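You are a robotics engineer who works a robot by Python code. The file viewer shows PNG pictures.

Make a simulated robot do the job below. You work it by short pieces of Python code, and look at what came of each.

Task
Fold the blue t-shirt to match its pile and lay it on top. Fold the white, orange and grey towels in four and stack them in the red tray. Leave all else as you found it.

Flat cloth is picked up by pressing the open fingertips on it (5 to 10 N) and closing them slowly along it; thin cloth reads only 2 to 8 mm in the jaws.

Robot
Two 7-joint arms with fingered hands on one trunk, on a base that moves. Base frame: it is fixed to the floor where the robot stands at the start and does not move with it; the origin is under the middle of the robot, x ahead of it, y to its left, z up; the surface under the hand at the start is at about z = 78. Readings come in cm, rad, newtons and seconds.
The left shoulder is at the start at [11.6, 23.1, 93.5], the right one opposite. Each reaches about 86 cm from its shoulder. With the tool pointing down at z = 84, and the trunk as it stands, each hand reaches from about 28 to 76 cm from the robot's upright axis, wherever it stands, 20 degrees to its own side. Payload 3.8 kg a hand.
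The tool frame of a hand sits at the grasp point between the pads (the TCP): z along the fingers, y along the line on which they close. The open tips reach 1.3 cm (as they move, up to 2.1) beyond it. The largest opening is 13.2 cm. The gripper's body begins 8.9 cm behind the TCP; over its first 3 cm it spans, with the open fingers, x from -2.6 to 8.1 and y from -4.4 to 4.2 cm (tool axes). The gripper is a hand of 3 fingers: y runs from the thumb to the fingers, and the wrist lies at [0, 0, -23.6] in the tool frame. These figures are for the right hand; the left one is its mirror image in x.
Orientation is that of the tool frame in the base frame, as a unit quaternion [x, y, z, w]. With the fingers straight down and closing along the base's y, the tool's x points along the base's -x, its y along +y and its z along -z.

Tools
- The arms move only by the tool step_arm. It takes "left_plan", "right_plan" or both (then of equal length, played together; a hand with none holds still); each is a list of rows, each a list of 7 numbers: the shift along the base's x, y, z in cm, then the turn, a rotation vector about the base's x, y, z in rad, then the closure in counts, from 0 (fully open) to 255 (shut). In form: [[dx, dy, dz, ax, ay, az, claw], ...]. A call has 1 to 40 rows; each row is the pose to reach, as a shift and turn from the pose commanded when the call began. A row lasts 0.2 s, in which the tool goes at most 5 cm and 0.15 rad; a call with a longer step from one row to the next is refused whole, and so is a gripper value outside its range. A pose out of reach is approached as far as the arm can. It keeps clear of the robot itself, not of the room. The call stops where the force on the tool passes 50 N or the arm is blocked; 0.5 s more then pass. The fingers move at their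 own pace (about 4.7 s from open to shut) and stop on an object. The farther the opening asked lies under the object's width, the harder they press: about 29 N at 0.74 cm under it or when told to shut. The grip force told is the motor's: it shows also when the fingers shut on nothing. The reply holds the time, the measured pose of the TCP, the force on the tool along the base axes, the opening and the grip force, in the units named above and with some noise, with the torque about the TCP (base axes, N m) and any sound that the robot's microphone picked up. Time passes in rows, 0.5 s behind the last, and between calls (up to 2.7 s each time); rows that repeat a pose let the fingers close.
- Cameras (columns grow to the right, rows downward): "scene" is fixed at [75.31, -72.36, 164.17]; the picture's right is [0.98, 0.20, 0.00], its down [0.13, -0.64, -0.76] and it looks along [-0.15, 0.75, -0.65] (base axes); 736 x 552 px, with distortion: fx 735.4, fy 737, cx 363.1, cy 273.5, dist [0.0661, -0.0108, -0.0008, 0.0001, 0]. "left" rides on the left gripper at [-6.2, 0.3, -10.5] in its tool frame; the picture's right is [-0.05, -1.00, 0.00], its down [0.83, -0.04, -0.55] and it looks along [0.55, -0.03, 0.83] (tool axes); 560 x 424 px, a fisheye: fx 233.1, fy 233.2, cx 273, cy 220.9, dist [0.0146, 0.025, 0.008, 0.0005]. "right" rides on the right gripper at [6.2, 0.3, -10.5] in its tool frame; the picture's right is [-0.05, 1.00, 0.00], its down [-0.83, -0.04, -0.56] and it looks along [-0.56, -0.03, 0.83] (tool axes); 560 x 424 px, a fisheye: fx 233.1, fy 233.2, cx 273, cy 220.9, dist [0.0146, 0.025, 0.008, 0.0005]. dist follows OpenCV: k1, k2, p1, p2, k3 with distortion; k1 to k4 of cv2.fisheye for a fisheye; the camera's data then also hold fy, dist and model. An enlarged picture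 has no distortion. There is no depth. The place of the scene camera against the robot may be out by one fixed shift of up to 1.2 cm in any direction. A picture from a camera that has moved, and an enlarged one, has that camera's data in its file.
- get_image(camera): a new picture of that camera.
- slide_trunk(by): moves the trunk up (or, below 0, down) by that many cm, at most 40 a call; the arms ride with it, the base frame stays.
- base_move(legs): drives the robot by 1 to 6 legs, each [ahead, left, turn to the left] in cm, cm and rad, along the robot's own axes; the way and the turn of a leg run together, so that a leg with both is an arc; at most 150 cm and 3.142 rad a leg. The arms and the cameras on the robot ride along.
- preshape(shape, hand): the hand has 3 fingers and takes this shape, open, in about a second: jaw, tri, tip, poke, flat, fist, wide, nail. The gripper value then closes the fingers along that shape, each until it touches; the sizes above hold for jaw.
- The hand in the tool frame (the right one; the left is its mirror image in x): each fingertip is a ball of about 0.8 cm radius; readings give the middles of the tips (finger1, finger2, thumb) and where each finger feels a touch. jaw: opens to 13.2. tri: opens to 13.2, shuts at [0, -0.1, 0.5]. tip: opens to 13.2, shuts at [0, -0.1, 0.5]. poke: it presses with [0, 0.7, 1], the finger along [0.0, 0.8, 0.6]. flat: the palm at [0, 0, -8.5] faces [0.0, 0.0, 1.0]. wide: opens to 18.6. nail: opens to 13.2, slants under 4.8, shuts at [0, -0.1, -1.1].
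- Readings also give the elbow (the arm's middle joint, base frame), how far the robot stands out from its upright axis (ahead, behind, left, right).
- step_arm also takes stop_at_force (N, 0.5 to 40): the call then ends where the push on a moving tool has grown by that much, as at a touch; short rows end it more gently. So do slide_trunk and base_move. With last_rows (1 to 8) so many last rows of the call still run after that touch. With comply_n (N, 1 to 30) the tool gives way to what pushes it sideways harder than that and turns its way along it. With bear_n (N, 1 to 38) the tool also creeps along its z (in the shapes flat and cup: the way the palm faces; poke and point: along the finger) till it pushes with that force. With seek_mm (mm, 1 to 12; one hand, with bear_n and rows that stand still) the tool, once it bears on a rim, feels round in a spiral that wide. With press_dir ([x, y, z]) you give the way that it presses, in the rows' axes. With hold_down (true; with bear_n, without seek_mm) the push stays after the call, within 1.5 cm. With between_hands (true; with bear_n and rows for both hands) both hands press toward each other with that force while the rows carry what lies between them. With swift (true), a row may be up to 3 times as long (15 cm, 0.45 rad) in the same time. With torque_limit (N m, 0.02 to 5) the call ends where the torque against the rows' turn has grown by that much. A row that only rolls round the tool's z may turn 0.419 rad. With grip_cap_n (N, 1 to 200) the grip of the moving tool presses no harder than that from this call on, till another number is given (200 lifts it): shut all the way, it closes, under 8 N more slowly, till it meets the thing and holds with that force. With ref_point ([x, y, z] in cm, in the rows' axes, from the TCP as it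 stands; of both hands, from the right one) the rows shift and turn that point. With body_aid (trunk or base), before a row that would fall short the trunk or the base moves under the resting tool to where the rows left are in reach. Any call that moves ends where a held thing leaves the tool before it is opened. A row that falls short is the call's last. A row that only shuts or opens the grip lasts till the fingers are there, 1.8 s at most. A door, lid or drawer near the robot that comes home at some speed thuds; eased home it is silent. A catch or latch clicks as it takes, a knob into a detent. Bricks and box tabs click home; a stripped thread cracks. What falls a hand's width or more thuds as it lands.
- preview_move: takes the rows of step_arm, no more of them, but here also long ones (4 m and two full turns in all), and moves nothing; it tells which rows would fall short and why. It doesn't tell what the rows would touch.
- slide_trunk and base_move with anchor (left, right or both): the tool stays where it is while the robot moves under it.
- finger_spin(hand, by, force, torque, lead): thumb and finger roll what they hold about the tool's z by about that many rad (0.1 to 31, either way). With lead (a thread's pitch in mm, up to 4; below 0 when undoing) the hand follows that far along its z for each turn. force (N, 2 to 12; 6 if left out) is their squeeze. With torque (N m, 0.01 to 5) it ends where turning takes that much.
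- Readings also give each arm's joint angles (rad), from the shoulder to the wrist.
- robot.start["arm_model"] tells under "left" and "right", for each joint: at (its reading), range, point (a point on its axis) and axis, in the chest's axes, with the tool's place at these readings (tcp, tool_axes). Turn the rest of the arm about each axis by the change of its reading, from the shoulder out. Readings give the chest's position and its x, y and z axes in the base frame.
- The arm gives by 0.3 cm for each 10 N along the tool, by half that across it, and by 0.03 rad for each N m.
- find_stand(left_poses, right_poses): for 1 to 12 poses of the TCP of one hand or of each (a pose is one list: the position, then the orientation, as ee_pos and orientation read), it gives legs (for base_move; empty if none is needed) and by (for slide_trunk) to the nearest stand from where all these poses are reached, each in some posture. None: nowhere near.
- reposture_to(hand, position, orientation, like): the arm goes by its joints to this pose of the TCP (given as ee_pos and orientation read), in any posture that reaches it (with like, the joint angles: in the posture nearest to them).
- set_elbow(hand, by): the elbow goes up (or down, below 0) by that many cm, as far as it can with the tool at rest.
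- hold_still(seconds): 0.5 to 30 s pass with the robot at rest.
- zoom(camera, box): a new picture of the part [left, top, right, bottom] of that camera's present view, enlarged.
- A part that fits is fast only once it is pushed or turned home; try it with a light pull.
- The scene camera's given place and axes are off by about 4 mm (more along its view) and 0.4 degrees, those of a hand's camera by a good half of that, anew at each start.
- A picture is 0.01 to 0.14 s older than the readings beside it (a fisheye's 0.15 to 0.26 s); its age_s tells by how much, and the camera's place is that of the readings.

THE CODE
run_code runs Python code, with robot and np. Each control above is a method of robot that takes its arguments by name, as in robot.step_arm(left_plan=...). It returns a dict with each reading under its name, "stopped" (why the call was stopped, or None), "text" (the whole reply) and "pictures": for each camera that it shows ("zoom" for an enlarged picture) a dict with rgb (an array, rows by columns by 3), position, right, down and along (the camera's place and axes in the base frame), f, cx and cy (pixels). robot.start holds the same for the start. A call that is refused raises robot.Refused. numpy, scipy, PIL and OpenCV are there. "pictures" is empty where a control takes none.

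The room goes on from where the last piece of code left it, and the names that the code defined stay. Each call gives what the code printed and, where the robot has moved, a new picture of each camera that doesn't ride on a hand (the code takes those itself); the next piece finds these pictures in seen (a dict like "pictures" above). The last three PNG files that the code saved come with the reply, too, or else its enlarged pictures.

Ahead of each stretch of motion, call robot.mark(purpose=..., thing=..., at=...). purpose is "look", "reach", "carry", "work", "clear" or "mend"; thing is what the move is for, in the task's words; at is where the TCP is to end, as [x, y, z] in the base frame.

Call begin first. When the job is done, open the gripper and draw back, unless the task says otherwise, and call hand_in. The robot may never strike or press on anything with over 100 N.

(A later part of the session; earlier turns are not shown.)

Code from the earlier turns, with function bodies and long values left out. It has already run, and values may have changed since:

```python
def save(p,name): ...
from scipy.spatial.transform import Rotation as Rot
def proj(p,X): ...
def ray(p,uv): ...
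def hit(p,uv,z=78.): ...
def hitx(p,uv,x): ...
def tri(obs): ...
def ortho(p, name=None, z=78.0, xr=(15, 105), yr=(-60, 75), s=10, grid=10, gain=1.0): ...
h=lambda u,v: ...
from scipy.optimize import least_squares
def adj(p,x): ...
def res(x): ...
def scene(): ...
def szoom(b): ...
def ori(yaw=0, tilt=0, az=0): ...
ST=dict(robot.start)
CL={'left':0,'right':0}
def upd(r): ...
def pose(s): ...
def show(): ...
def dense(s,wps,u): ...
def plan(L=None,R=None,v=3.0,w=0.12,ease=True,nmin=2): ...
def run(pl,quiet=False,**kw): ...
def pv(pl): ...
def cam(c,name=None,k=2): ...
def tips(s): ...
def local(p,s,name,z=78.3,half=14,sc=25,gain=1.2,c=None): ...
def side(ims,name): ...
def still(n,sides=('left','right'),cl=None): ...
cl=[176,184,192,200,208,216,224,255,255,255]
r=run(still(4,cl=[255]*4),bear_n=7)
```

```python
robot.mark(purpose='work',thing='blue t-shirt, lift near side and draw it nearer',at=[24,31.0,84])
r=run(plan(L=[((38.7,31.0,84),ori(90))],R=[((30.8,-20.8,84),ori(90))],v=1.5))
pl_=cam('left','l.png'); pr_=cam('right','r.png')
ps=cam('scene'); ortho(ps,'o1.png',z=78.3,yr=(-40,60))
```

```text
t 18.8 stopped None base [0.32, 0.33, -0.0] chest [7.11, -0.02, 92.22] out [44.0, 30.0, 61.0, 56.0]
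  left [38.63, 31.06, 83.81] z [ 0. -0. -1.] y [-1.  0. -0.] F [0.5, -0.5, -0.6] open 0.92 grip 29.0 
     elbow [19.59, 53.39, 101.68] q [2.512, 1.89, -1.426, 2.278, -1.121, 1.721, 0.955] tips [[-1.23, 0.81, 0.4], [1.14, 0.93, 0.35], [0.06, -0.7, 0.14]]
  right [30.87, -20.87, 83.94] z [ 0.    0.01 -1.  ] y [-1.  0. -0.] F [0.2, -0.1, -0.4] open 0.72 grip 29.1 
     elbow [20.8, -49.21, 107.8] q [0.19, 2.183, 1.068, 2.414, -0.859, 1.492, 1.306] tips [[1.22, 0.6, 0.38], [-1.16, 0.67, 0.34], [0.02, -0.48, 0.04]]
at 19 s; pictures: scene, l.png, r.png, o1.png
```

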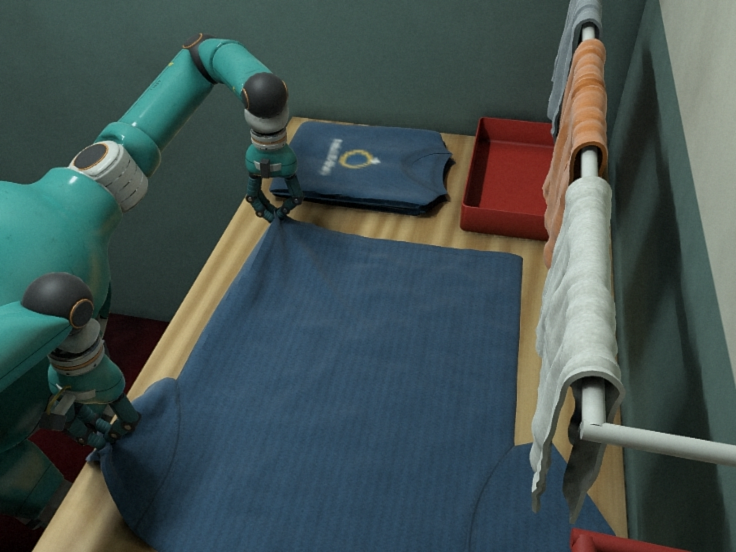

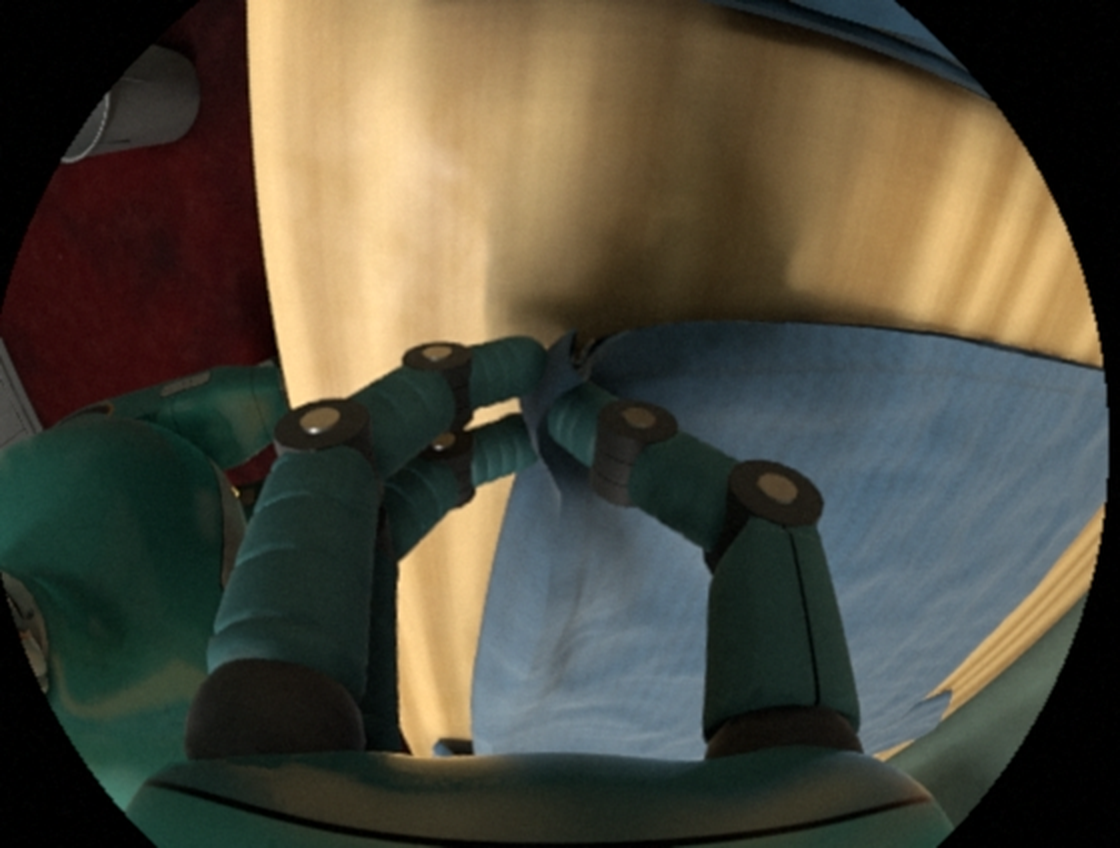

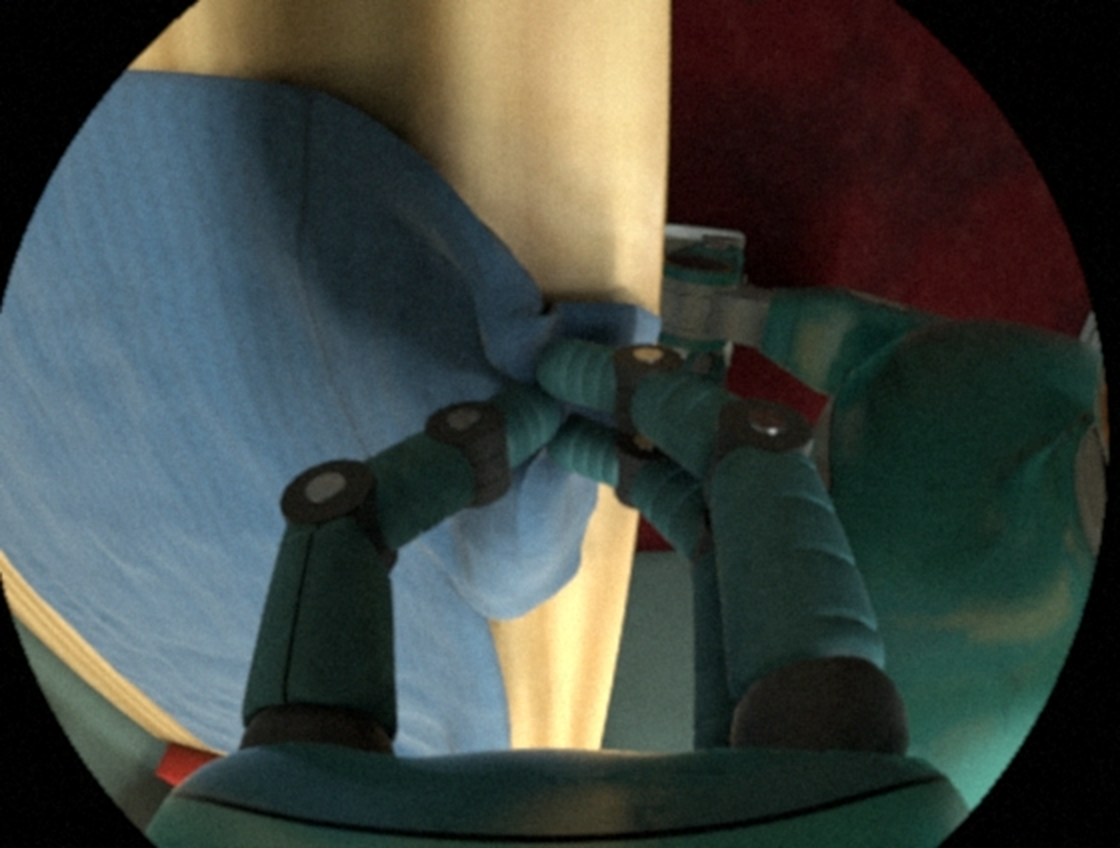

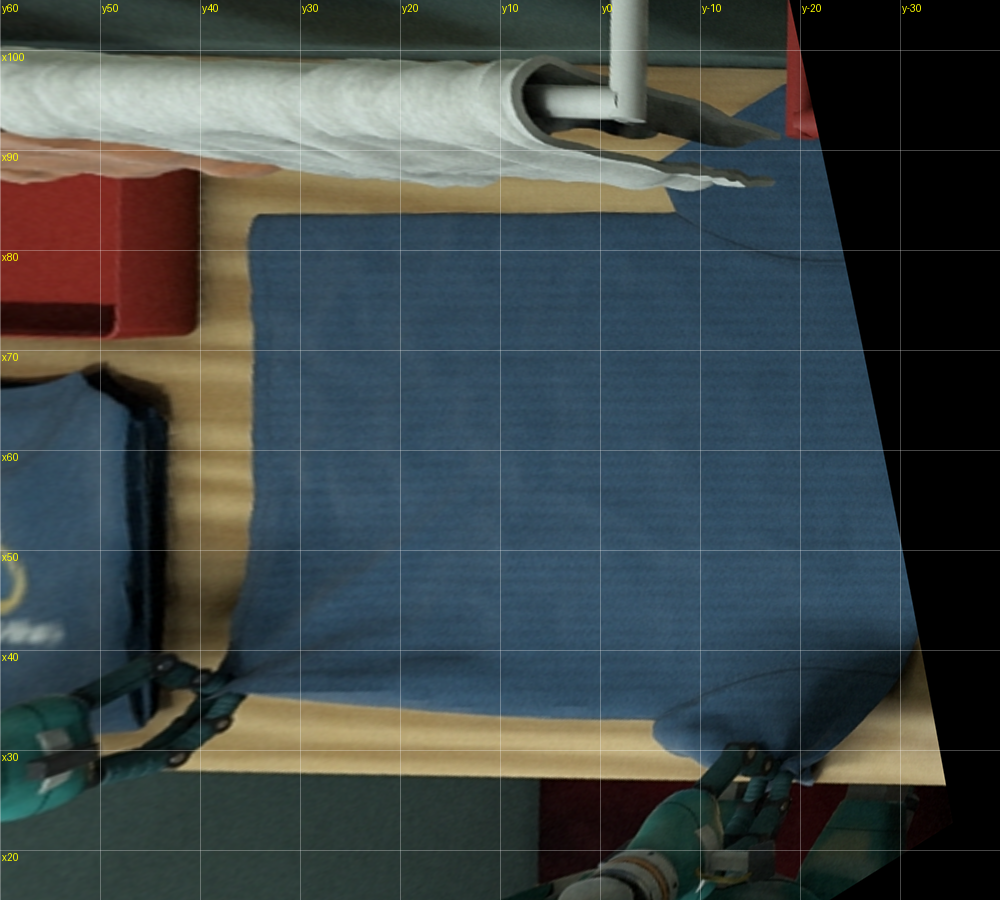

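```python
r=upd(robot.base_move(legs=[[-14,0,0]])); show()
pl_=cam('left','l.png'); pr_=cam('right','r.png')
ps=cam('scene'); ortho(ps,'o1.png',z=78.3,yr=(-40,60))
```

```text
t 20.9 stopped None base [-14.09, 0.06, -0.001] chest [-6.92, -0.0, 92.22] out [44.0, 30.0, 61.0, 56.0]
  left [24.63, 31.01, 83.76] z [-0.  0. -1.] y [-1.  0.  0.] F [0.0, -0.3, -0.3] open 0.87 grip 29.0 
     elbow [5.7, 53.39, 101.7] q [2.51, 1.887, -1.428, 2.274, -1.119, 1.721, 0.955] tips [[-1.23, 0.81, 0.4], [1.13, 0.7, 0.2], [0.06, -0.7, 0.14]]
  right [16.81, -20.83, 83.96] z [-0. -0. -1.] y [-1.  0.  0.] F [-0.2, -0.2, -0.4] open 0.72 grip 28.9 
     elbow [6.91, -48.93, 108.1] q [0.188, 2.194, 1.068, 2.41, -0.857, 1.494, 1.307] tips [[1.22, 0.6, 0.38], [-1.16, 0.67, 0.34], [0.02, -0.48, 0.04]]
at 22 s; pictures: scene, l.png, r.png, o1.png
```

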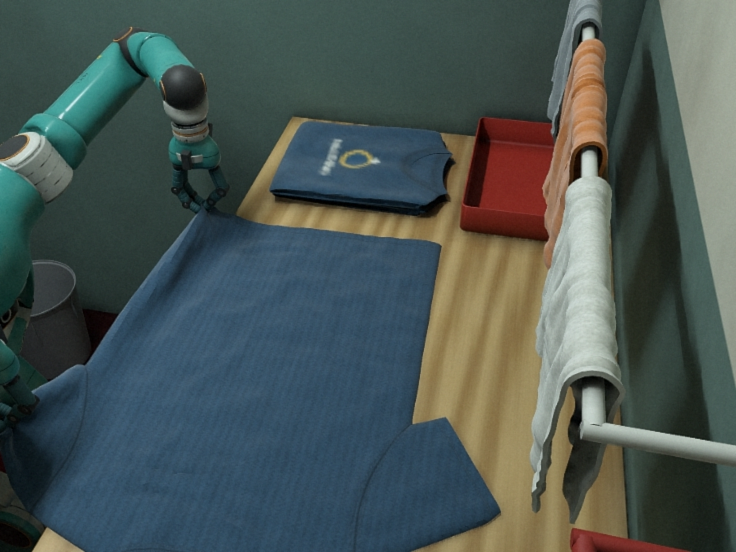

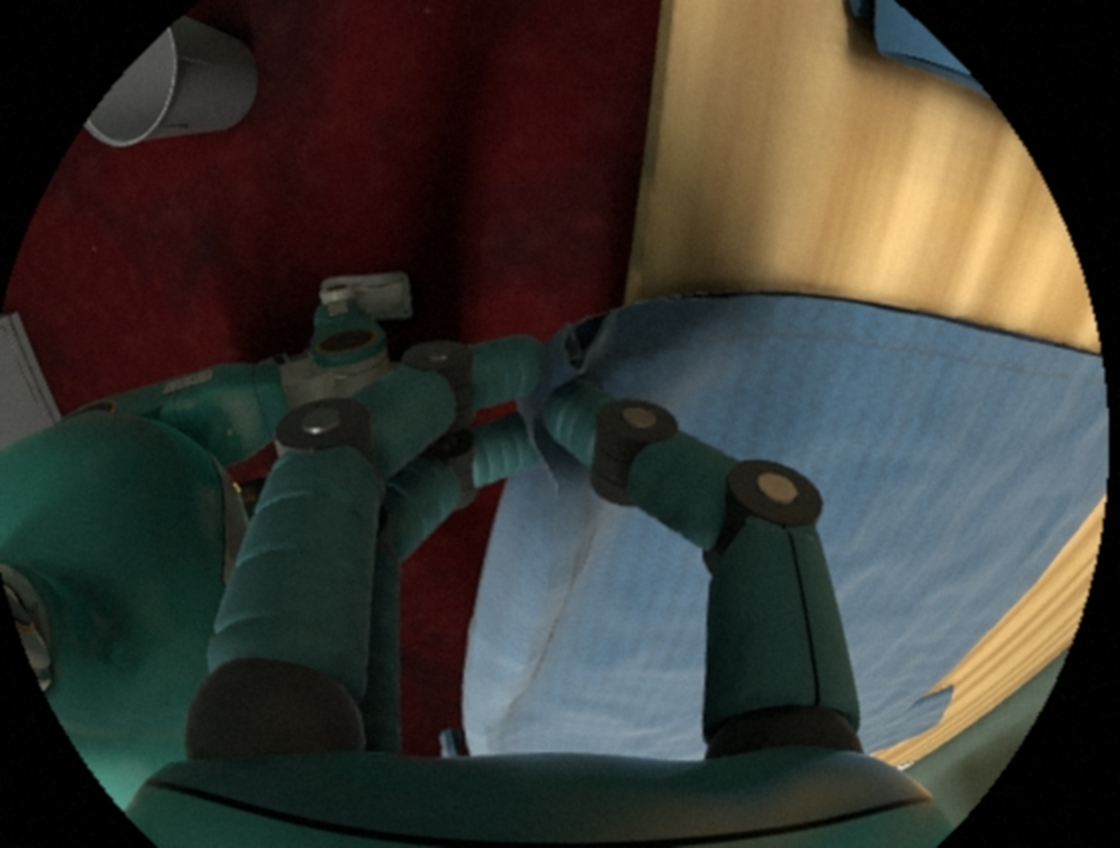

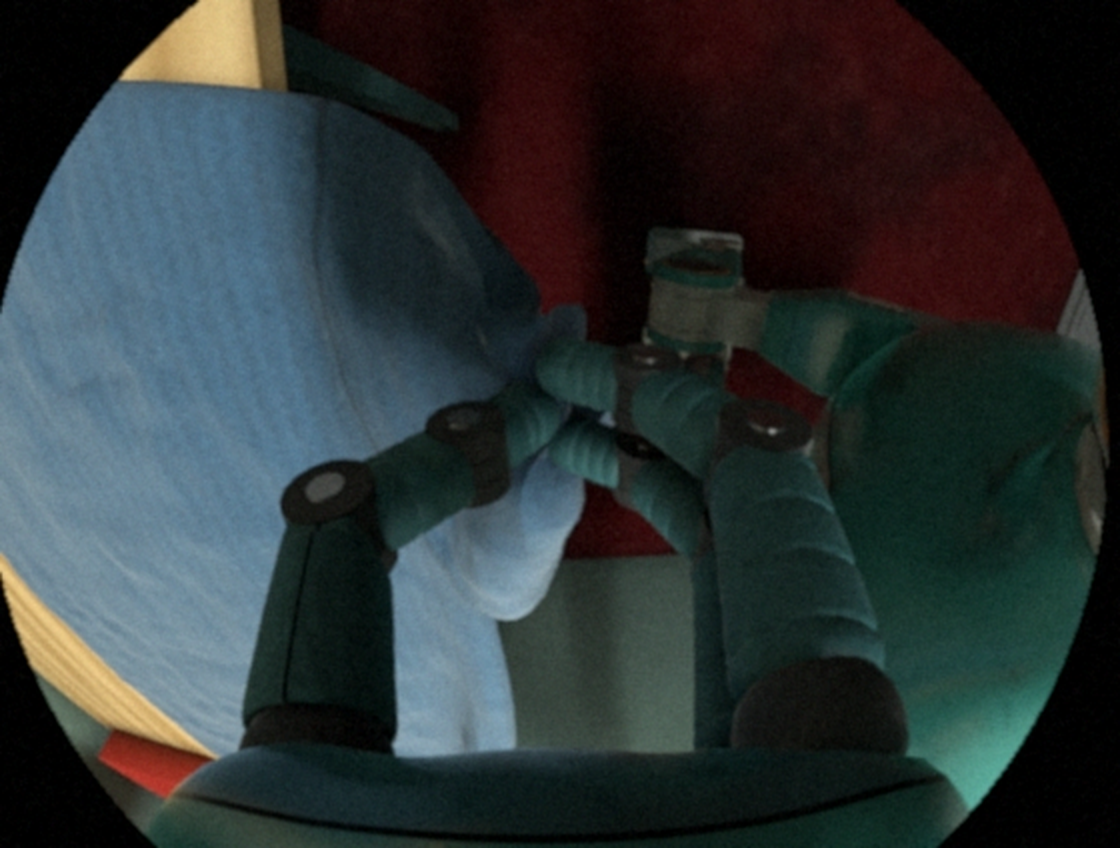

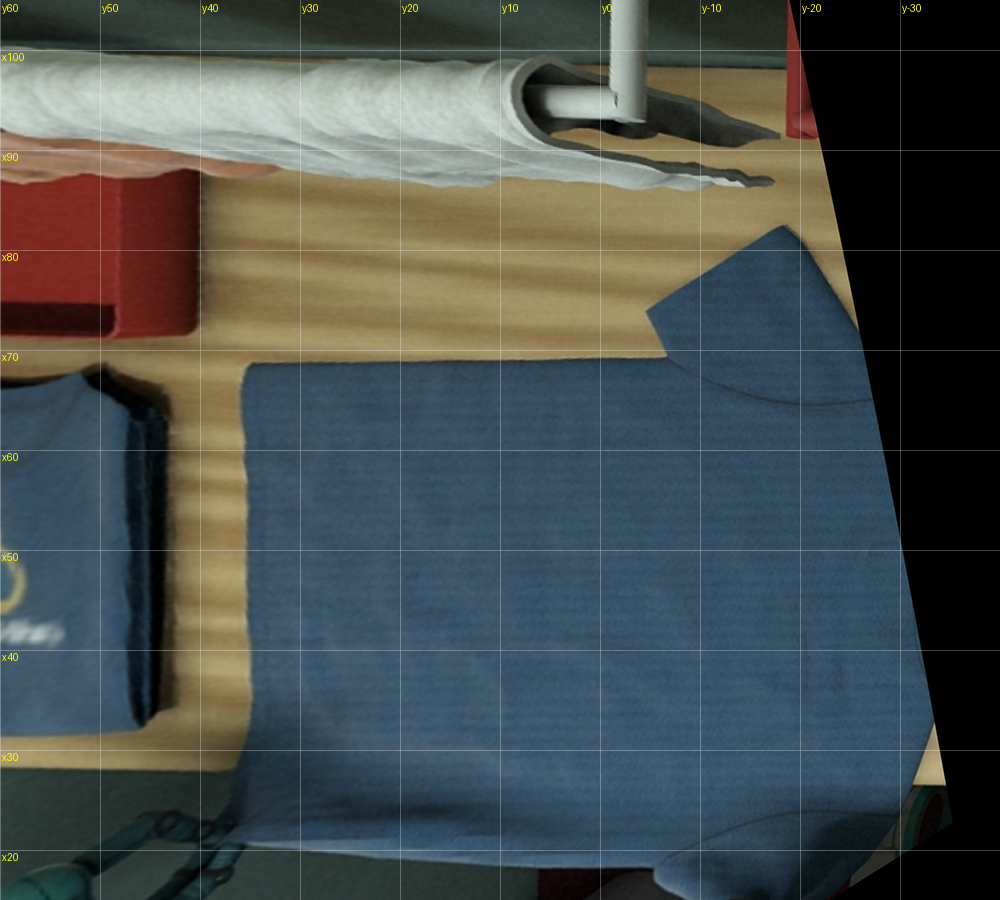

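```python
robot.mark(purpose='work',thing='blue t-shirt, fold near side over',at=[36.3,31.2,81.5])
pl=plan(L=[((27.0,31.2,86.3),ori(90,0)),((30.5,31.4,87.3),ori(90,8,180)),((34.2,31.4,85.3),ori(90,18,180)),((36.2,31.2,82.0),ori(90,25,180))],
        R=[((22.5,-21,89.8),ori(90,0)),((31,-21.2,92.3),ori(90,8,180)),((39.3,-21.2,88.5),ori(90,18,180)),((43.3,-21,82.3),ori(90,25,180))],v=2.2)
pv(pl); run(pl)
pl_=cam('left','l.png'); pr_=cam('right','r.png')
ps=cam('scene'); ortho(ps,'o1.png',z=78.6,yr=(-40,60))
```

```text
18 rows: right hand would fall short: row 12, 13, 14, 15, 16, 17, 18 (row 12: joint 2 at its end (1 is at the shoulder); short by 2.1 cm and 0.035 rad; another posture of the arm reaches the last pose; with body_aid the robot looks for a place from which the rows are in reach)
left fingertips at the last pose, as now bent (base frame): [[35.3, 32.4, 82.0], [35.3, 30.0, 82.1], [36.8, 31.2, 81.6]]
right fingertips at the last pose, as now bent (base frame): [[42.6, -22.2, 82.3], [42.6, -19.8, 82.3], [43.8, -21.0, 82.1]]
t 25.5 stopped None base [-14.14, 0.06, -0.001] chest [-6.94, -0.0, 92.18] out [60.0, 30.0, 56.0, 47.0]
  left [33.05, 31.39, 86.29] z [-0.25 -0.   -0.97] y [-0.97  0.    0.25] F [0.1, -0.3, -0.4] open 0.85 grip 29.5 
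     elbow [15.2, 48.61, 102.8] q [2.447, 1.553, -1.447, 1.719, -1.065, 1.937, 0.773] tips [[-1.23, 0.81, 0.4], [1.15, 0.87, 0.37], [0.06, -0.7, 0.14]]
  right [34.88, -21.32, 91.31] z [-0.21  0.   -0.98] y [-0.98  0.    0.21] F [-0.3, -0.2, -0.4] open 0.7 grip 29.6 
     elbow [17.9, -40.08, 106.69] q [-0.443, 2.56, 1.529, 1.4, -0.96, 1.936, 0.85] tips [[1.22, 0.6, 0.38], [-1.16, 0.67, 0.34], [0.02, -0.48, 0.04]]
at 26 s; pictures: scene, l.png, r.png, o1.png
```

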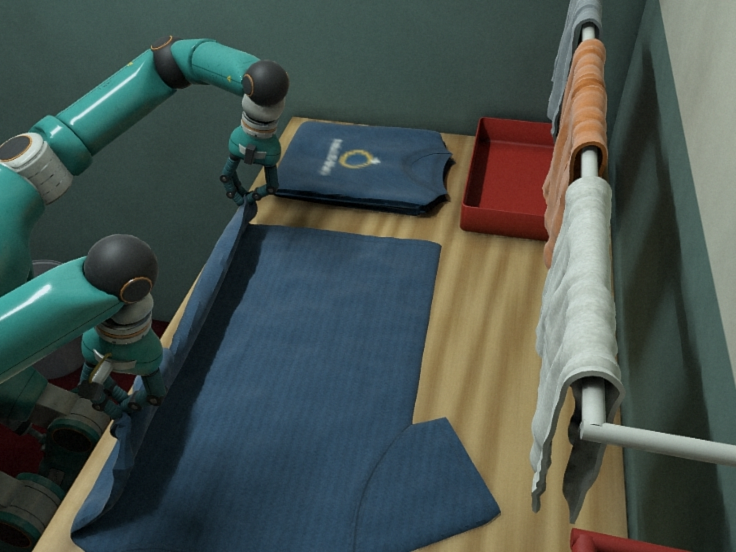

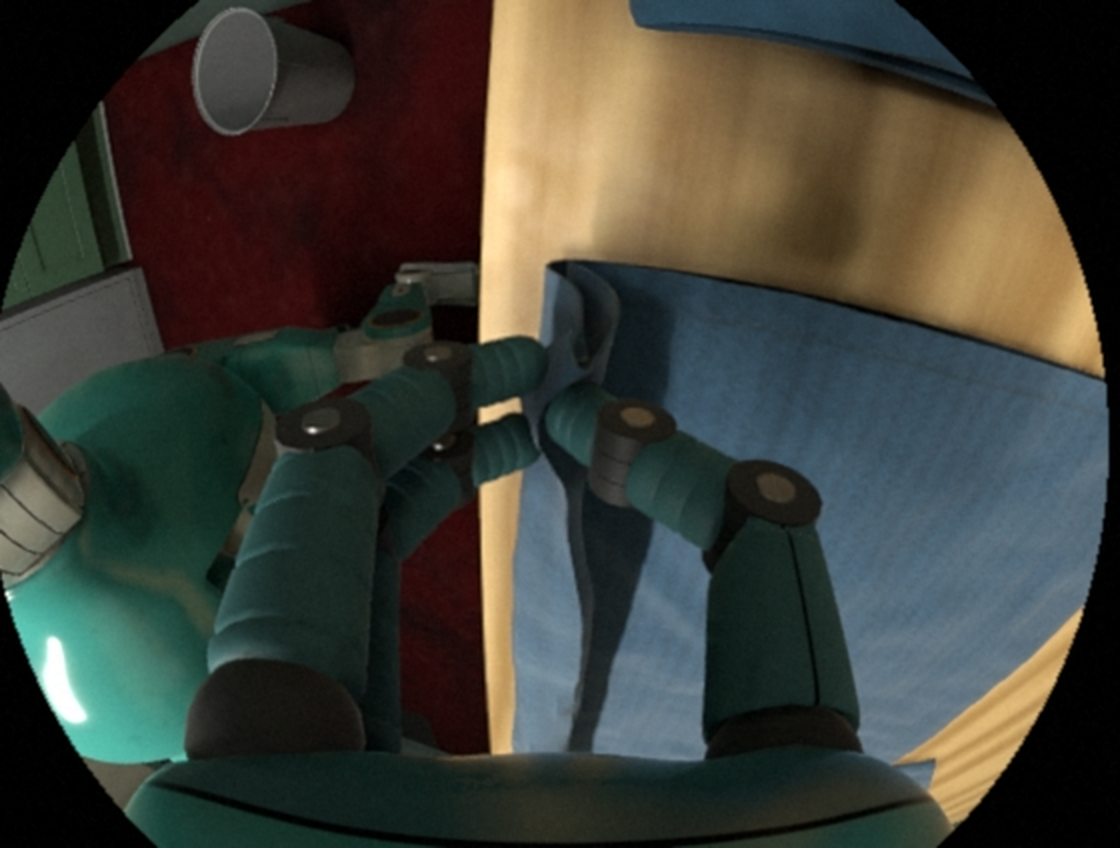

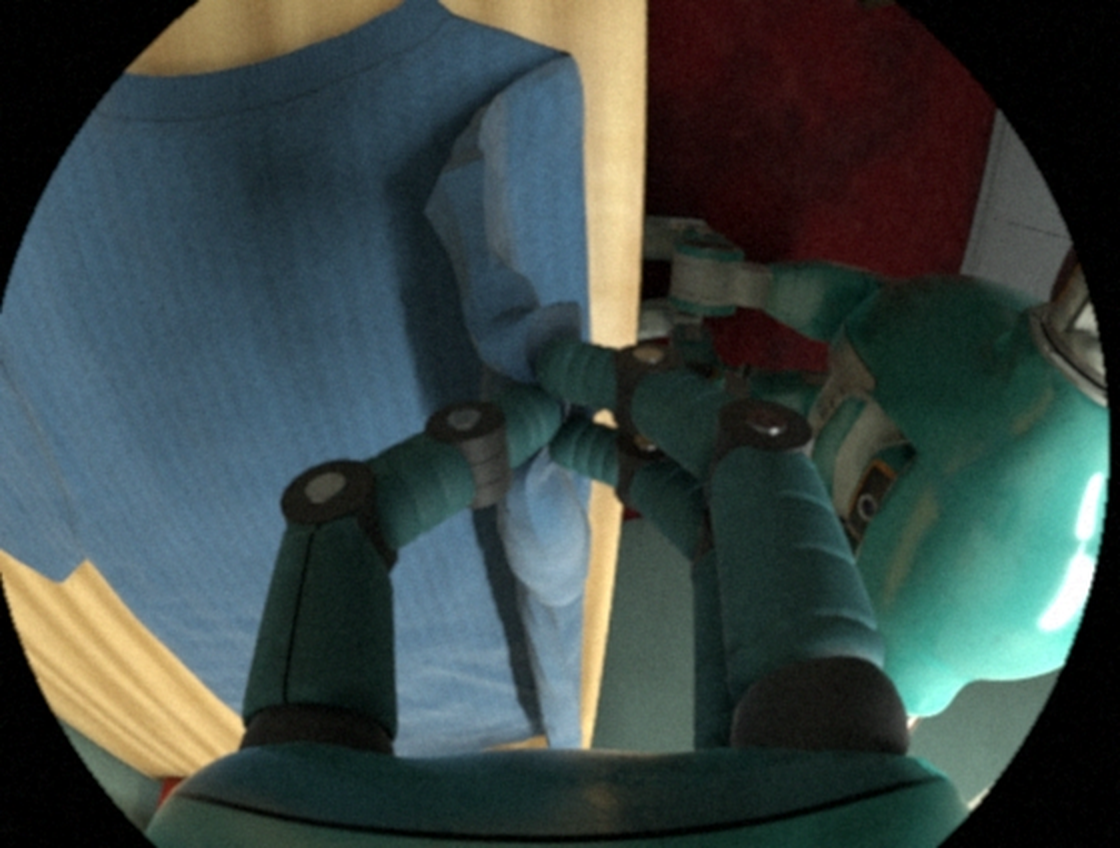

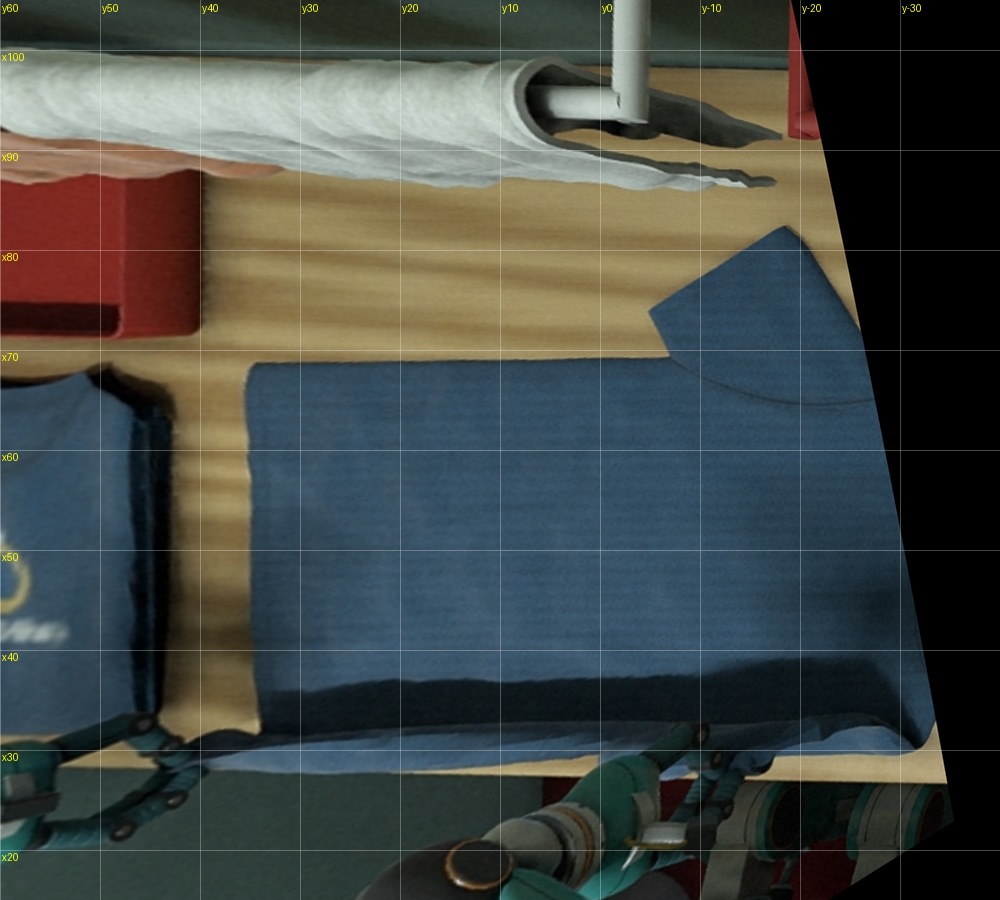

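```python
print(r['text'][:200] if False else ST['text'][-600:])
AM=robot.start['arm_model']
def chest():
    return np.array(ST['chest position'],float),np.array(ST['chest axes'],float).T
def fk(s,q,ch=None):
    m=AM[s]; R=np.eye(3); t=np.zeros(3); pts=[]; axs=[]
    for i in range(7):
        a=np.array(m['axis'][i]); a=a/np.linalg.norm(a); p=np.array(m['point'][i])
        pts.append(R@p+t); axs.append(R@a)
        Ri=Rot.from_rotvec(a*(q[i]-m['at'][i])).as_matrix()
        t=R@(p-Ri@p)+t; R=R@Ri
    tcp=R@np.array(m['tcp'])+t; T=R@np.array(m['tool_axes']).T
    c,C=chest() if ch is None else ch
    return C@tcp+c, Rot.from_matrix(C@T), np.array(pts)@C.T+c
for s in('left','right'):
    a=fk(s,ST[s+'_joint angles']); print(a[0],pose(s)[0],(a[1]*pose(s)[1].inv()).magnitude(),a[2][3],ST[s+'_elbow'])
def ik(s,p,R,q0,ch=None,wq=0.05,fix=None):
    lo,hi=np.array(AM[s]['range']).T
    def f(q):
        a=fk(s,q,ch); r=[a[0]-p,30*(a[1]*R.inv()).as_rotvec(),wq*(q-q0)]
        if fix: r.append([50*(q[fix[0]]-fix[1])])
        return np.concatenate(r)
    so=least_squares(f,np.clip(q0,lo+1e-3,hi-1e-3),bounds=(lo,hi)); a=fk(s,so.x,ch)
    return so.x,np.linalg.norm(so.fun[:6]),a[2]
def family(s,p,R,ch=None,n=40,seed=0):
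    rng=np.random.default_rng(seed); lo,hi=np.array(AM[s]['range']).T; out=[]
    for k in range(n):
        q,e,pts=ik(s,np.array(p,float),R,rng.uniform(lo,hi),ch,wq=0.01)
        if e<0.3: out.append((q,pts[3],np.min(np.minimum(q-lo,hi-q))))
    out.sort(key=lambda o:(o[0][0]))
    for q,e,m in out: print(q,'elbow',e,'margin %.2f'%m)
    return out
print('now'); _=family('right',*pose('right'))
print('end'); _=family('right',(43.3,-21,82.3),ori(90,15,180))
for t in (0,10,18):
    pv(plan(L=[((34.8,31.4,84.8),ori(90,18,180)),((36.2,31.2,82.0),ori(90,22,180))],R=[((39.3,-21.2,88.5),ori(90,t,180)),((43.3,-21,82.3),ori(90,t,180))],v=2.2))
```

```text
: [-0.443, 2.56, 1.529, 1.4, -0.96, 1.936, 0.85]
right_elbow: [17.9, -40.08, 106.69]
right hand out of reach, approached as far as the arm can: row 12 (row 12: joint 2 at its end (1 is at the shoulder); short by 2.1 cm and 0.035 rad)
left joints allow a turn about the tool's z of: [3.665, -2.269]
right joints allow a turn about the tool's z of: [2.094, -3.84]
trunk travel left (down, up): [-21.6, 26.6]
robot x, y, heading: [-14.14, 0.06, -0.001]
stands out: [60.0, 30.0, 56.0, 47.0]
chest position: [-6.94, -0.0, 92.18]
chest axes: [[0.7955, 0.0, -0.6059], [0.0, 1.0, 0.0], [0.6059, 0.0, 0.7955]]
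[33.08 31.35 86.3 ] [33.05 31.39 86.29] 0.0014438307689783436 [ 15.28  48.62 102.77] [15.2, 48.61, 102.8]
[ 34.91 -21.38  91.31] [ 34.88 -21.32  91.31] 0.0012256110953407647 [ 17.93 -40.14 106.68] [17.9, -40.08, 106.69]
now
[-0.38  2.56  1.44  1.4  -0.92  1.9   0.83] elbow [ 17.5  -39.95 107.53] margin 0.00
[-0.36  2.57  1.41  1.4   2.23 -1.89 -2.32] elbow [ 17.34 -39.85 107.85] margin 0.00
[-0.35  2.57  1.4   1.4  -0.9   1.89  0.82] elbow [ 17.28 -39.84 107.95] margin 0.00
[-0.35  2.57  1.4   1.4  -0.9   1.89  0.82] elbow [ 17.28 -39.84 107.95] margin 0.00
[-0.35  2.57  1.4   1.4  -0.9   1.89  0.82] elbow [ 17.28 -39.84 107.95] margin 0.00
[-0.35  2.57  1.4   1.4  -0.9   1.89  0.82] elbow [ 17.28 -39.84 107.95] margin 0.00
[-0.35  2.57  1.4   1.4  -0.9   1.89  0.82] elbow [ 17.28 -39.84 107.95] margin 0.00
[-0.35  2.57  1.4   1.4  -0.9   1.89  0.82] elbow [ 17.28 -39.84 107.95] margin 0.00
[-0.35  2.57  1.4   1.4  -0.9   1.89  0.82] elbow [ 17.28 -39.84 107.95] margin 0.00
[-0.35  2.57  1.4   1.4  -0.9   1.89  0.82] elbow [ 17.28 -39.84 107.95] margin 0.00
[ 2.47  1.28 -1.27  1.61 -1.03  2.01  1.02] elbow [ 21.32 -42.41 104.13] margin 0.00
[ 2.47  1.28 -1.27  1.61 -1.03  2.01  1.02] elbow [ 21.32 -42.41 104.13] margin 0.00
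[ 2.47  1.28 -1.27  1.61 -1.03  2.01  1.02] elbow [ 21.32 -42.41 104.13] margin 0.00
[ 2.47  1.28 -1.27  1.61  2.11 -2.01 -2.12] elbow [ 21.33 -42.4  104.14] margin 0.00
[ 2.47  1.28 -1.27  1.61  2.11 -2.01 -2.12] elbow [ 21.33 -42.4  104.14] margin 0.00
[ 2.47  1.28 -1.27  1.61  2.11 -2.01 -2.12] elbow [ 21.33 -42.4  104.14] margin 0.00
[ 2.53  1.29 -1.36  1.61 -1.    1.97  1.  ] elbow [ 20.81 -42.43 105.13] margin 0.03
[ 2.62  1.3  -1.49  1.61 -0.97  1.92  0.96] elbow [ 20.1  -42.34 106.55] margin 0.08
[ 2.79 -0.23  1.74  1.61 -2.1  -2.01  2.23] elbow [ 19.33  -1.94 104.62] margin 0.00
[ 2.79 -0.23  1.74  1.61 -2.1  -2.01  2.23] elbow [ 19.32  -1.94 104.62] margin 0.00
[ 2.79 -0.23  1.74  1.61  1.04  2.01 -0.92] elbow [ 19.32  -1.92 104.61] margin 0.00
[ 2.79 -0.23  1.74  1.61  1.04  2.01 -0.92] elbow [ 19.32  -1.92 104.61] margin 0.00
[ 2.79 -0.23  1.74  1.61  1.04  2.01 -0.92] elbow [ 19.32  -1.92 104.61] margin 0.00
[ 2.79 -0.23  1.74  1.61  1.04  2.01 -0.92] elbow [ 19.32  -1.92 104.61] margin 0.00
[ 2.79 -0.23  1.74  1.61  1.04  2.01 -0.92] elbow [ 19.32  -1.92 104.61] margin 0.00
[ 2.79 -0.23  1.74  1.61  1.04  2.01 -0.92] elbow [ 19.32  -1.92 104.61] margin 0.00
[ 2.97 -0.18  2.01  1.61  0.92  1.85 -0.8 ] elbow [ 17.1   -2.63 109.2 ] margin 0.00
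[ 2.97 -0.18  2.01  1.61  0.92  1.85 -0.8 ] elbow [ 17.09  -2.64 109.21] margin 0.00
[ 2.97  1.26 -2.01  1.61 -0.82  1.74  0.81] elbow [ 17.29 -40.81 112.09] margin 0.00
[ 2.97  1.26 -2.01  1.61 -0.82  1.74  0.81] elbow [ 17.29 -40.81 112.09] margin 0.00
end
[ 2.21  1.07 -1.16  1.29 -1.3   2.01  0.8 ] elbow [ 26.13 -38.19  97.61] margin 0.00
[ 2.21  1.07 -1.16  1.29 -1.3   2.01  0.8 ] elbow [ 26.13 -38.19  97.61] margin 0.00
[ 2.21  1.07 -1.16  1.29 -1.3   2.01  0.8 ] elbow [ 26.13 -38.19  97.61] margin 0.00
[ 2.21  1.07 -1.16  1.29  1.84 -2.01 -2.34] elbow [ 26.14 -38.17  97.62] margin 0.00
[ 2.21  1.07 -1.16  1.29  1.84 -2.01 -2.34] elbow [ 26.14 -38.17  97.62] margin 0.00
[ 2.21  1.07 -1.16  1.29  1.84 -2.01 -2.34] elbow [ 26.14 -38.17  97.62] margin 0.00
[ 2.21  1.07 -1.16  1.29  1.84 -2.01 -2.34] elbow [ 26.14 -38.17  97.62] margin 0.00
[ 2.21  1.07 -1.16  1.29 -1.3   2.    0.8 ] elbow [ 26.11 -38.2   97.69] margin 0.00
[ 2.43  1.11 -1.54  1.29 -1.11  1.84  0.73] elbow [ 25.01 -38.04 102.23] margin 0.17
[ 2.49  1.11 -1.65  1.29 -1.06  1.79  0.71] elbow [ 24.71 -37.77 103.47] margin 0.21
[ 2.51 -0.12  1.7   1.29  1.32  2.01 -0.71] elbow [24.61 -5.85 98.07] margin 0.00
[ 2.51 -0.12  1.7   1.29  1.32  2.01 -0.71] elbow [24.61 -5.85 98.07] margin 0.00
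[ 2.51 -0.12  1.7   1.29  1.32  2.01 -0.71] elbow [24.61 -5.85 98.07] margin 0.00
[ 2.51 -0.12  1.7   1.29  1.32  2.01 -0.71] elbow [24.61 -5.85 98.07] margin 0.00
[ 2.51 -0.12  1.7   1.29 -1.82 -2.01  2.43] elbow [24.62 -5.87 98.07] margin 0.00
[ 2.51 -0.12  1.7   1.29 -1.82 -2.01  2.43] elbow [24.62 -5.87 98.07] margin 0.00
[ 2.59 -0.11  1.84  1.29  1.23  1.93 -0.68] elbow [ 24.11  -5.83 100.18] margin 0.08
[ 2.66 -0.08  1.97  1.29  1.14  1.85 -0.65] elbow [ 23.63  -6.1  102.33] margin 0.16
[ 2.75 -0.04  2.14  1.28  1.02  1.76 -0.6 ] elbow [ 23.07  -6.84 104.92] margin 0.22
[ 2.81  0.01  2.26  1.28  0.93  1.69 -0.55] elbow [ 22.69  -7.64 106.71] margin 0.16
[ 2.92  0.9  -2.52  1.28 -0.53  1.48  0.4 ] elbow [ 22.36 -31.38 112.55] margin 0.05
[ 2.93  0.88 -2.57  1.28 -0.49  1.47  0.38] elbow [ 22.25 -30.76 112.96] margin 0.00
8 rows: right hand would fall short: row 6, 7, 8 (row 6: joint 2 at its end (1 is at the shoulder); short by 2.1 cm and 0.0 rad; another posture of the arm reaches the last pose; with body_aid the robot looks for a place from which the rows are in reach)
left fingertips at the last pose, as now bent (base frame): [[35.3, 32.4, 81.9], [35.2, 30.0, 81.9], [36.8, 31.2, 81.6]]
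right fingertips at the last pose, as now bent (base frame): [[42.8, -22.2, 82.0], [42.7, -19.8, 82.0], [43.9, -21.0, 82.3]]
8 rows: right hand would fall short: row 1, 2, 3, 4, 5, 6, 7, 8 (row 1: joint 2 at its end (1 is at the shoulder); short by 0.5 cm and 0.0 rad; another posture of the arm reaches the last pose; with body_aid the robot looks for a place from which the rows are in reach)
left fingertips at the last pose, as now bent (base frame): [[35.3, 32.4, 81.9], [35.2, 30.0, 81.9], [36.8, 31.2, 81.6]]
right fingertips at the last pose, as now bent (base frame): [[42.7, -22.2, 82.1], [42.6, -19.8, 82.1], [43.9, -21.0, 82.2]]
8 rows: right hand would fall short: row 1, 2, 3, 4, 5, 6, 7, 8 (row 1: joint 2 at its end (1 is at the shoulder); short by 0.7 cm and 0.017 rad; another posture of the arm reaches the last pose; with body_aid the robot looks for a place from which the rows are in reach)
left fingertips at the last pose, as now bent (base frame): [[35.3, 32.4, 81.9], [35.2, 30.0, 81.9], [36.8, 31.2, 81.6]]
right fingertips at the last pose, as now bent (base frame): [[42.7, -22.2, 82.2], [42.6, -19.8, 82.2], [43.8, -21.0, 82.2]]
at 26 s; pictures: scene
```

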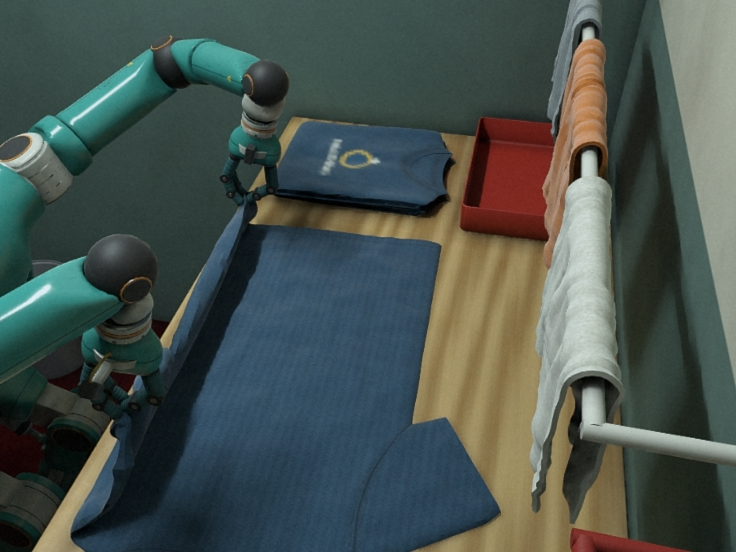

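```python
show()
for uv in [(850,310),(830,360),(812,430),(825,520),(850,590),(880,660),(905,712)]:
    w=ray(pr_,h(*uv)); t=(0-pr_['position'][1])/w[1]; print('R',uv,pr_['position']+t*w)
for uv in [(265,400),(280,440),(240,520),(215,590),(200,680)]:
    w=ray(pl_,h(*uv)); t=(0-pl_['position'][1])/w[1]; print('L',uv,pl_['position']+t*w)
def qp(p,R): return [*map(float,p),*map(float,R.as_quat())]
for xr in (74,76.5,79):
    r=robot.find_stand(left_poses=[qp((66,32.5,79.4),ori(90))],right_poses=[qp((xr,-18.5,79.4),ori(90))]); print(xr,r['text'])
c,C=chest()
for b in (14,17,19,21):
    q,e,pts=ik('right',np.array([76.5,-18.5,79.4]),ori(90),np.array([2.4,1.1,-1.5,1.0,-1.1,1.8,0.7]),(c+[b,0,0],C)); print(b,q,round(e,2),pts[3])
```

```text
t 25.5 stopped None base [-14.14, 0.06, -0.001] chest [-6.94, -0.0, 92.18] out [60.0, 30.0, 56.0, 47.0]
  left [33.05, 31.39, 86.29] z [-0.25 -0.   -0.97] y [-0.97  0.    0.25] F [0.1, -0.3, -0.4] open 0.85 grip 29.5 
     elbow [15.2, 48.61, 102.8] q [2.447, 1.553, -1.447, 1.719, -1.065, 1.937, 0.773] tips [[-1.23, 0.81, 0.4], [1.15, 0.87, 0.37], [0.06, -0.7, 0.14]]
  right [34.88, -21.32, 91.31] z [-0.21  0.   -0.98] y [-0.98  0.    0.21] F [-0.3, -0.2, -0.4] open 0.7 grip 29.6 
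     elbow [17.9, -40.08, 106.69] q [-0.443, 2.56, 1.529, 1.4, -0.96, 1.936, 0.85] tips [[1.22, 0.6, 0.38], [-1.16, 0.67, 0.34], [0.02, -0.48, 0.04]]
R (850, 310) [-46.12   0.    29.18]
R (830, 360) [-18.87   0.    51.11]
R (812, 430) [-0.83  0.   67.47]
R (825, 520) [ 8.1   0.   80.52]
R (850, 590) [11.22  0.   87.96]
R (880, 660) [13.08  0.   94.09]
R (905, 712) [13.96  0.   98.1 ]
L (265, 400) [-28.26   0.    44.94]
L (280, 440) [-15.76   0.    54.4 ]
L (240, 520) [-8.64  0.   70.85]
L (215, 590) [-3.5   0.   80.78]
L (200, 680) [ 2.75  0.   89.87]
74 legs: [[37.5, 0.0, 0.0]]
by: 20.0
76.5 legs: [[37.5, 7.5, 0.0]]
by: 20.0
79 legs: [[37.5, 0.0, 0.0], [0.0, 0.0, 0.262]]
by: 20.0
14 [ 2.38  0.54 -1.62  0.19 -1.29  1.65  0.17] 2.67 [ 43.68 -20.91  97.92]
17 [ 2.38  0.53 -1.62  0.19 -1.29  1.7   0.17] 0.34 [ 46.64 -20.81  98.1 ]
19 [ 2.39  0.75 -1.59  0.64 -1.29  1.65  0.4 ] 0.0 [ 48.14 -27.44  99.74]
21 [ 2.39  0.85 -1.57  0.86 -1.3   1.63  0.52] 0.0 [ 49.36 -30.79 100.36]
at 26 s; pictures: scene
```

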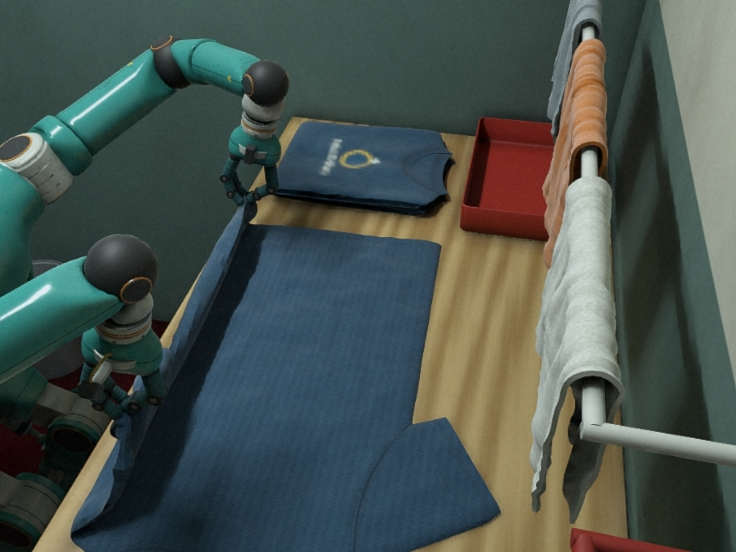

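```python
def pvok(pl):
    N=len(next(iter(pl.values())))
    q=pl
    if N>40:
        idx=np.unique(np.linspace(0,N-1,40).round().astype(int)); q={k:[x[i] for i in idx] for k,x in pl.items()}
    t=robot.preview_move(**q)['text']; ok='every row is in reach' in t
    if not ok: print('PREVIEW',t)
    return ok
def go(L=None,R=None,v=3.0,w=0.12,ease=True,quiet=False,**kw):
    pl=plan(L=L,R=R,v=v,w=w,ease=ease)
    if not pvok(pl): raise RuntimeError('preview failed; nothing moved')
    return run(pl,quiet=quiet,**kw)
robot.mark(purpose='work',thing='blue t-shirt, fold near side over',at=[36.3,31.2,81.8])
r=upd(robot.base_move(legs=[[20.5,0,0]],anchor='both')); show()
if not r['stopped']:
    go(L=[((34.8,31.4,84.8),ori(90,20,180)),((36.2,31.2,81.8),ori(90,25,180))],R=[((39.5,-21.2,88.0),ori(90,18,180)),((43.3,-21,82.2),ori(90,25,180))],v=2.2)
pl_=cam('left','l.png'); pr_=cam('right','r.png')
ps=cam('scene'); ortho(ps,'o1.png',z=78.6,yr=(-40,60))
```

```text
t 30.6 stopped None base [5.98, 0.04, 0.002] chest [13.26, 0.04, 92.25] out [39.0, 30.0, 62.0, 55.0]
  left [32.65, 31.49, 86.3] z [-0.25 -0.01 -0.97] y [-0.97 -0.    0.25] F [0.2, -0.1, -0.3] open 0.85 grip 29.1 
     elbow [21.2, 54.5, 100.99] q [2.494, 2.028, -1.255, 2.417, -0.745, 1.918, 1.073] tips [[-1.23, 0.81, 0.4], [1.15, 0.87, 0.37], [0.06, -0.7, 0.14]]
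  right [34.68, -21.28, 91.34] z [-0.22  0.   -0.98] y [-0.98 -0.    0.22] F [-0.2, -0.2, -0.6] open 0.7 grip 29.6 
     elbow [29.99, -48.4, 106.39] q [-0.244, 2.208, 1.641, 2.169, -0.634, 1.827, 1.349] tips [[1.22, 0.6, 0.38], [-1.16, 0.67, 0.34], [0.02, -0.48, 0.04]]
t 33.3 stopped None base [5.99, 0.04, 0.002] chest [13.29, 0.04, 92.23] out [53.0, 30.0, 61.0, 52.0]
  left [36.19, 31.14, 81.76] z [-0.42 -0.   -0.91] y [-0.91 -0.    0.42] F [0.1, 0.1, -0.1] open 0.83 grip 28.8 
     elbow [26.29, 53.51, 100.99] q [2.318, 1.876, -1.377, 2.292, -0.853, 1.855, 0.997] tips [[-1.23, 0.81, 0.4], [1.15, 0.87, 0.37], [-0.01, -0.63, 0.12]]
  right [43.37, -20.98, 82.22] z [-0.42 -0.   -0.91] y [-0.91 -0.    0.42] F [-0.4, -0.4, 0.2] open 0.68 grip 29.2 
     elbow [35.7, -45.11, 104.19] q [-0.524, 2.377, 1.431, 1.902, -0.806, 1.738, 1.051] tips [[1.22, 0.6, 0.38], [-1.16, 0.67, 0.34], [0.02, -0.48, 0.04]]
at 33 s; pictures: scene, l.png, r.png, o1.png
```

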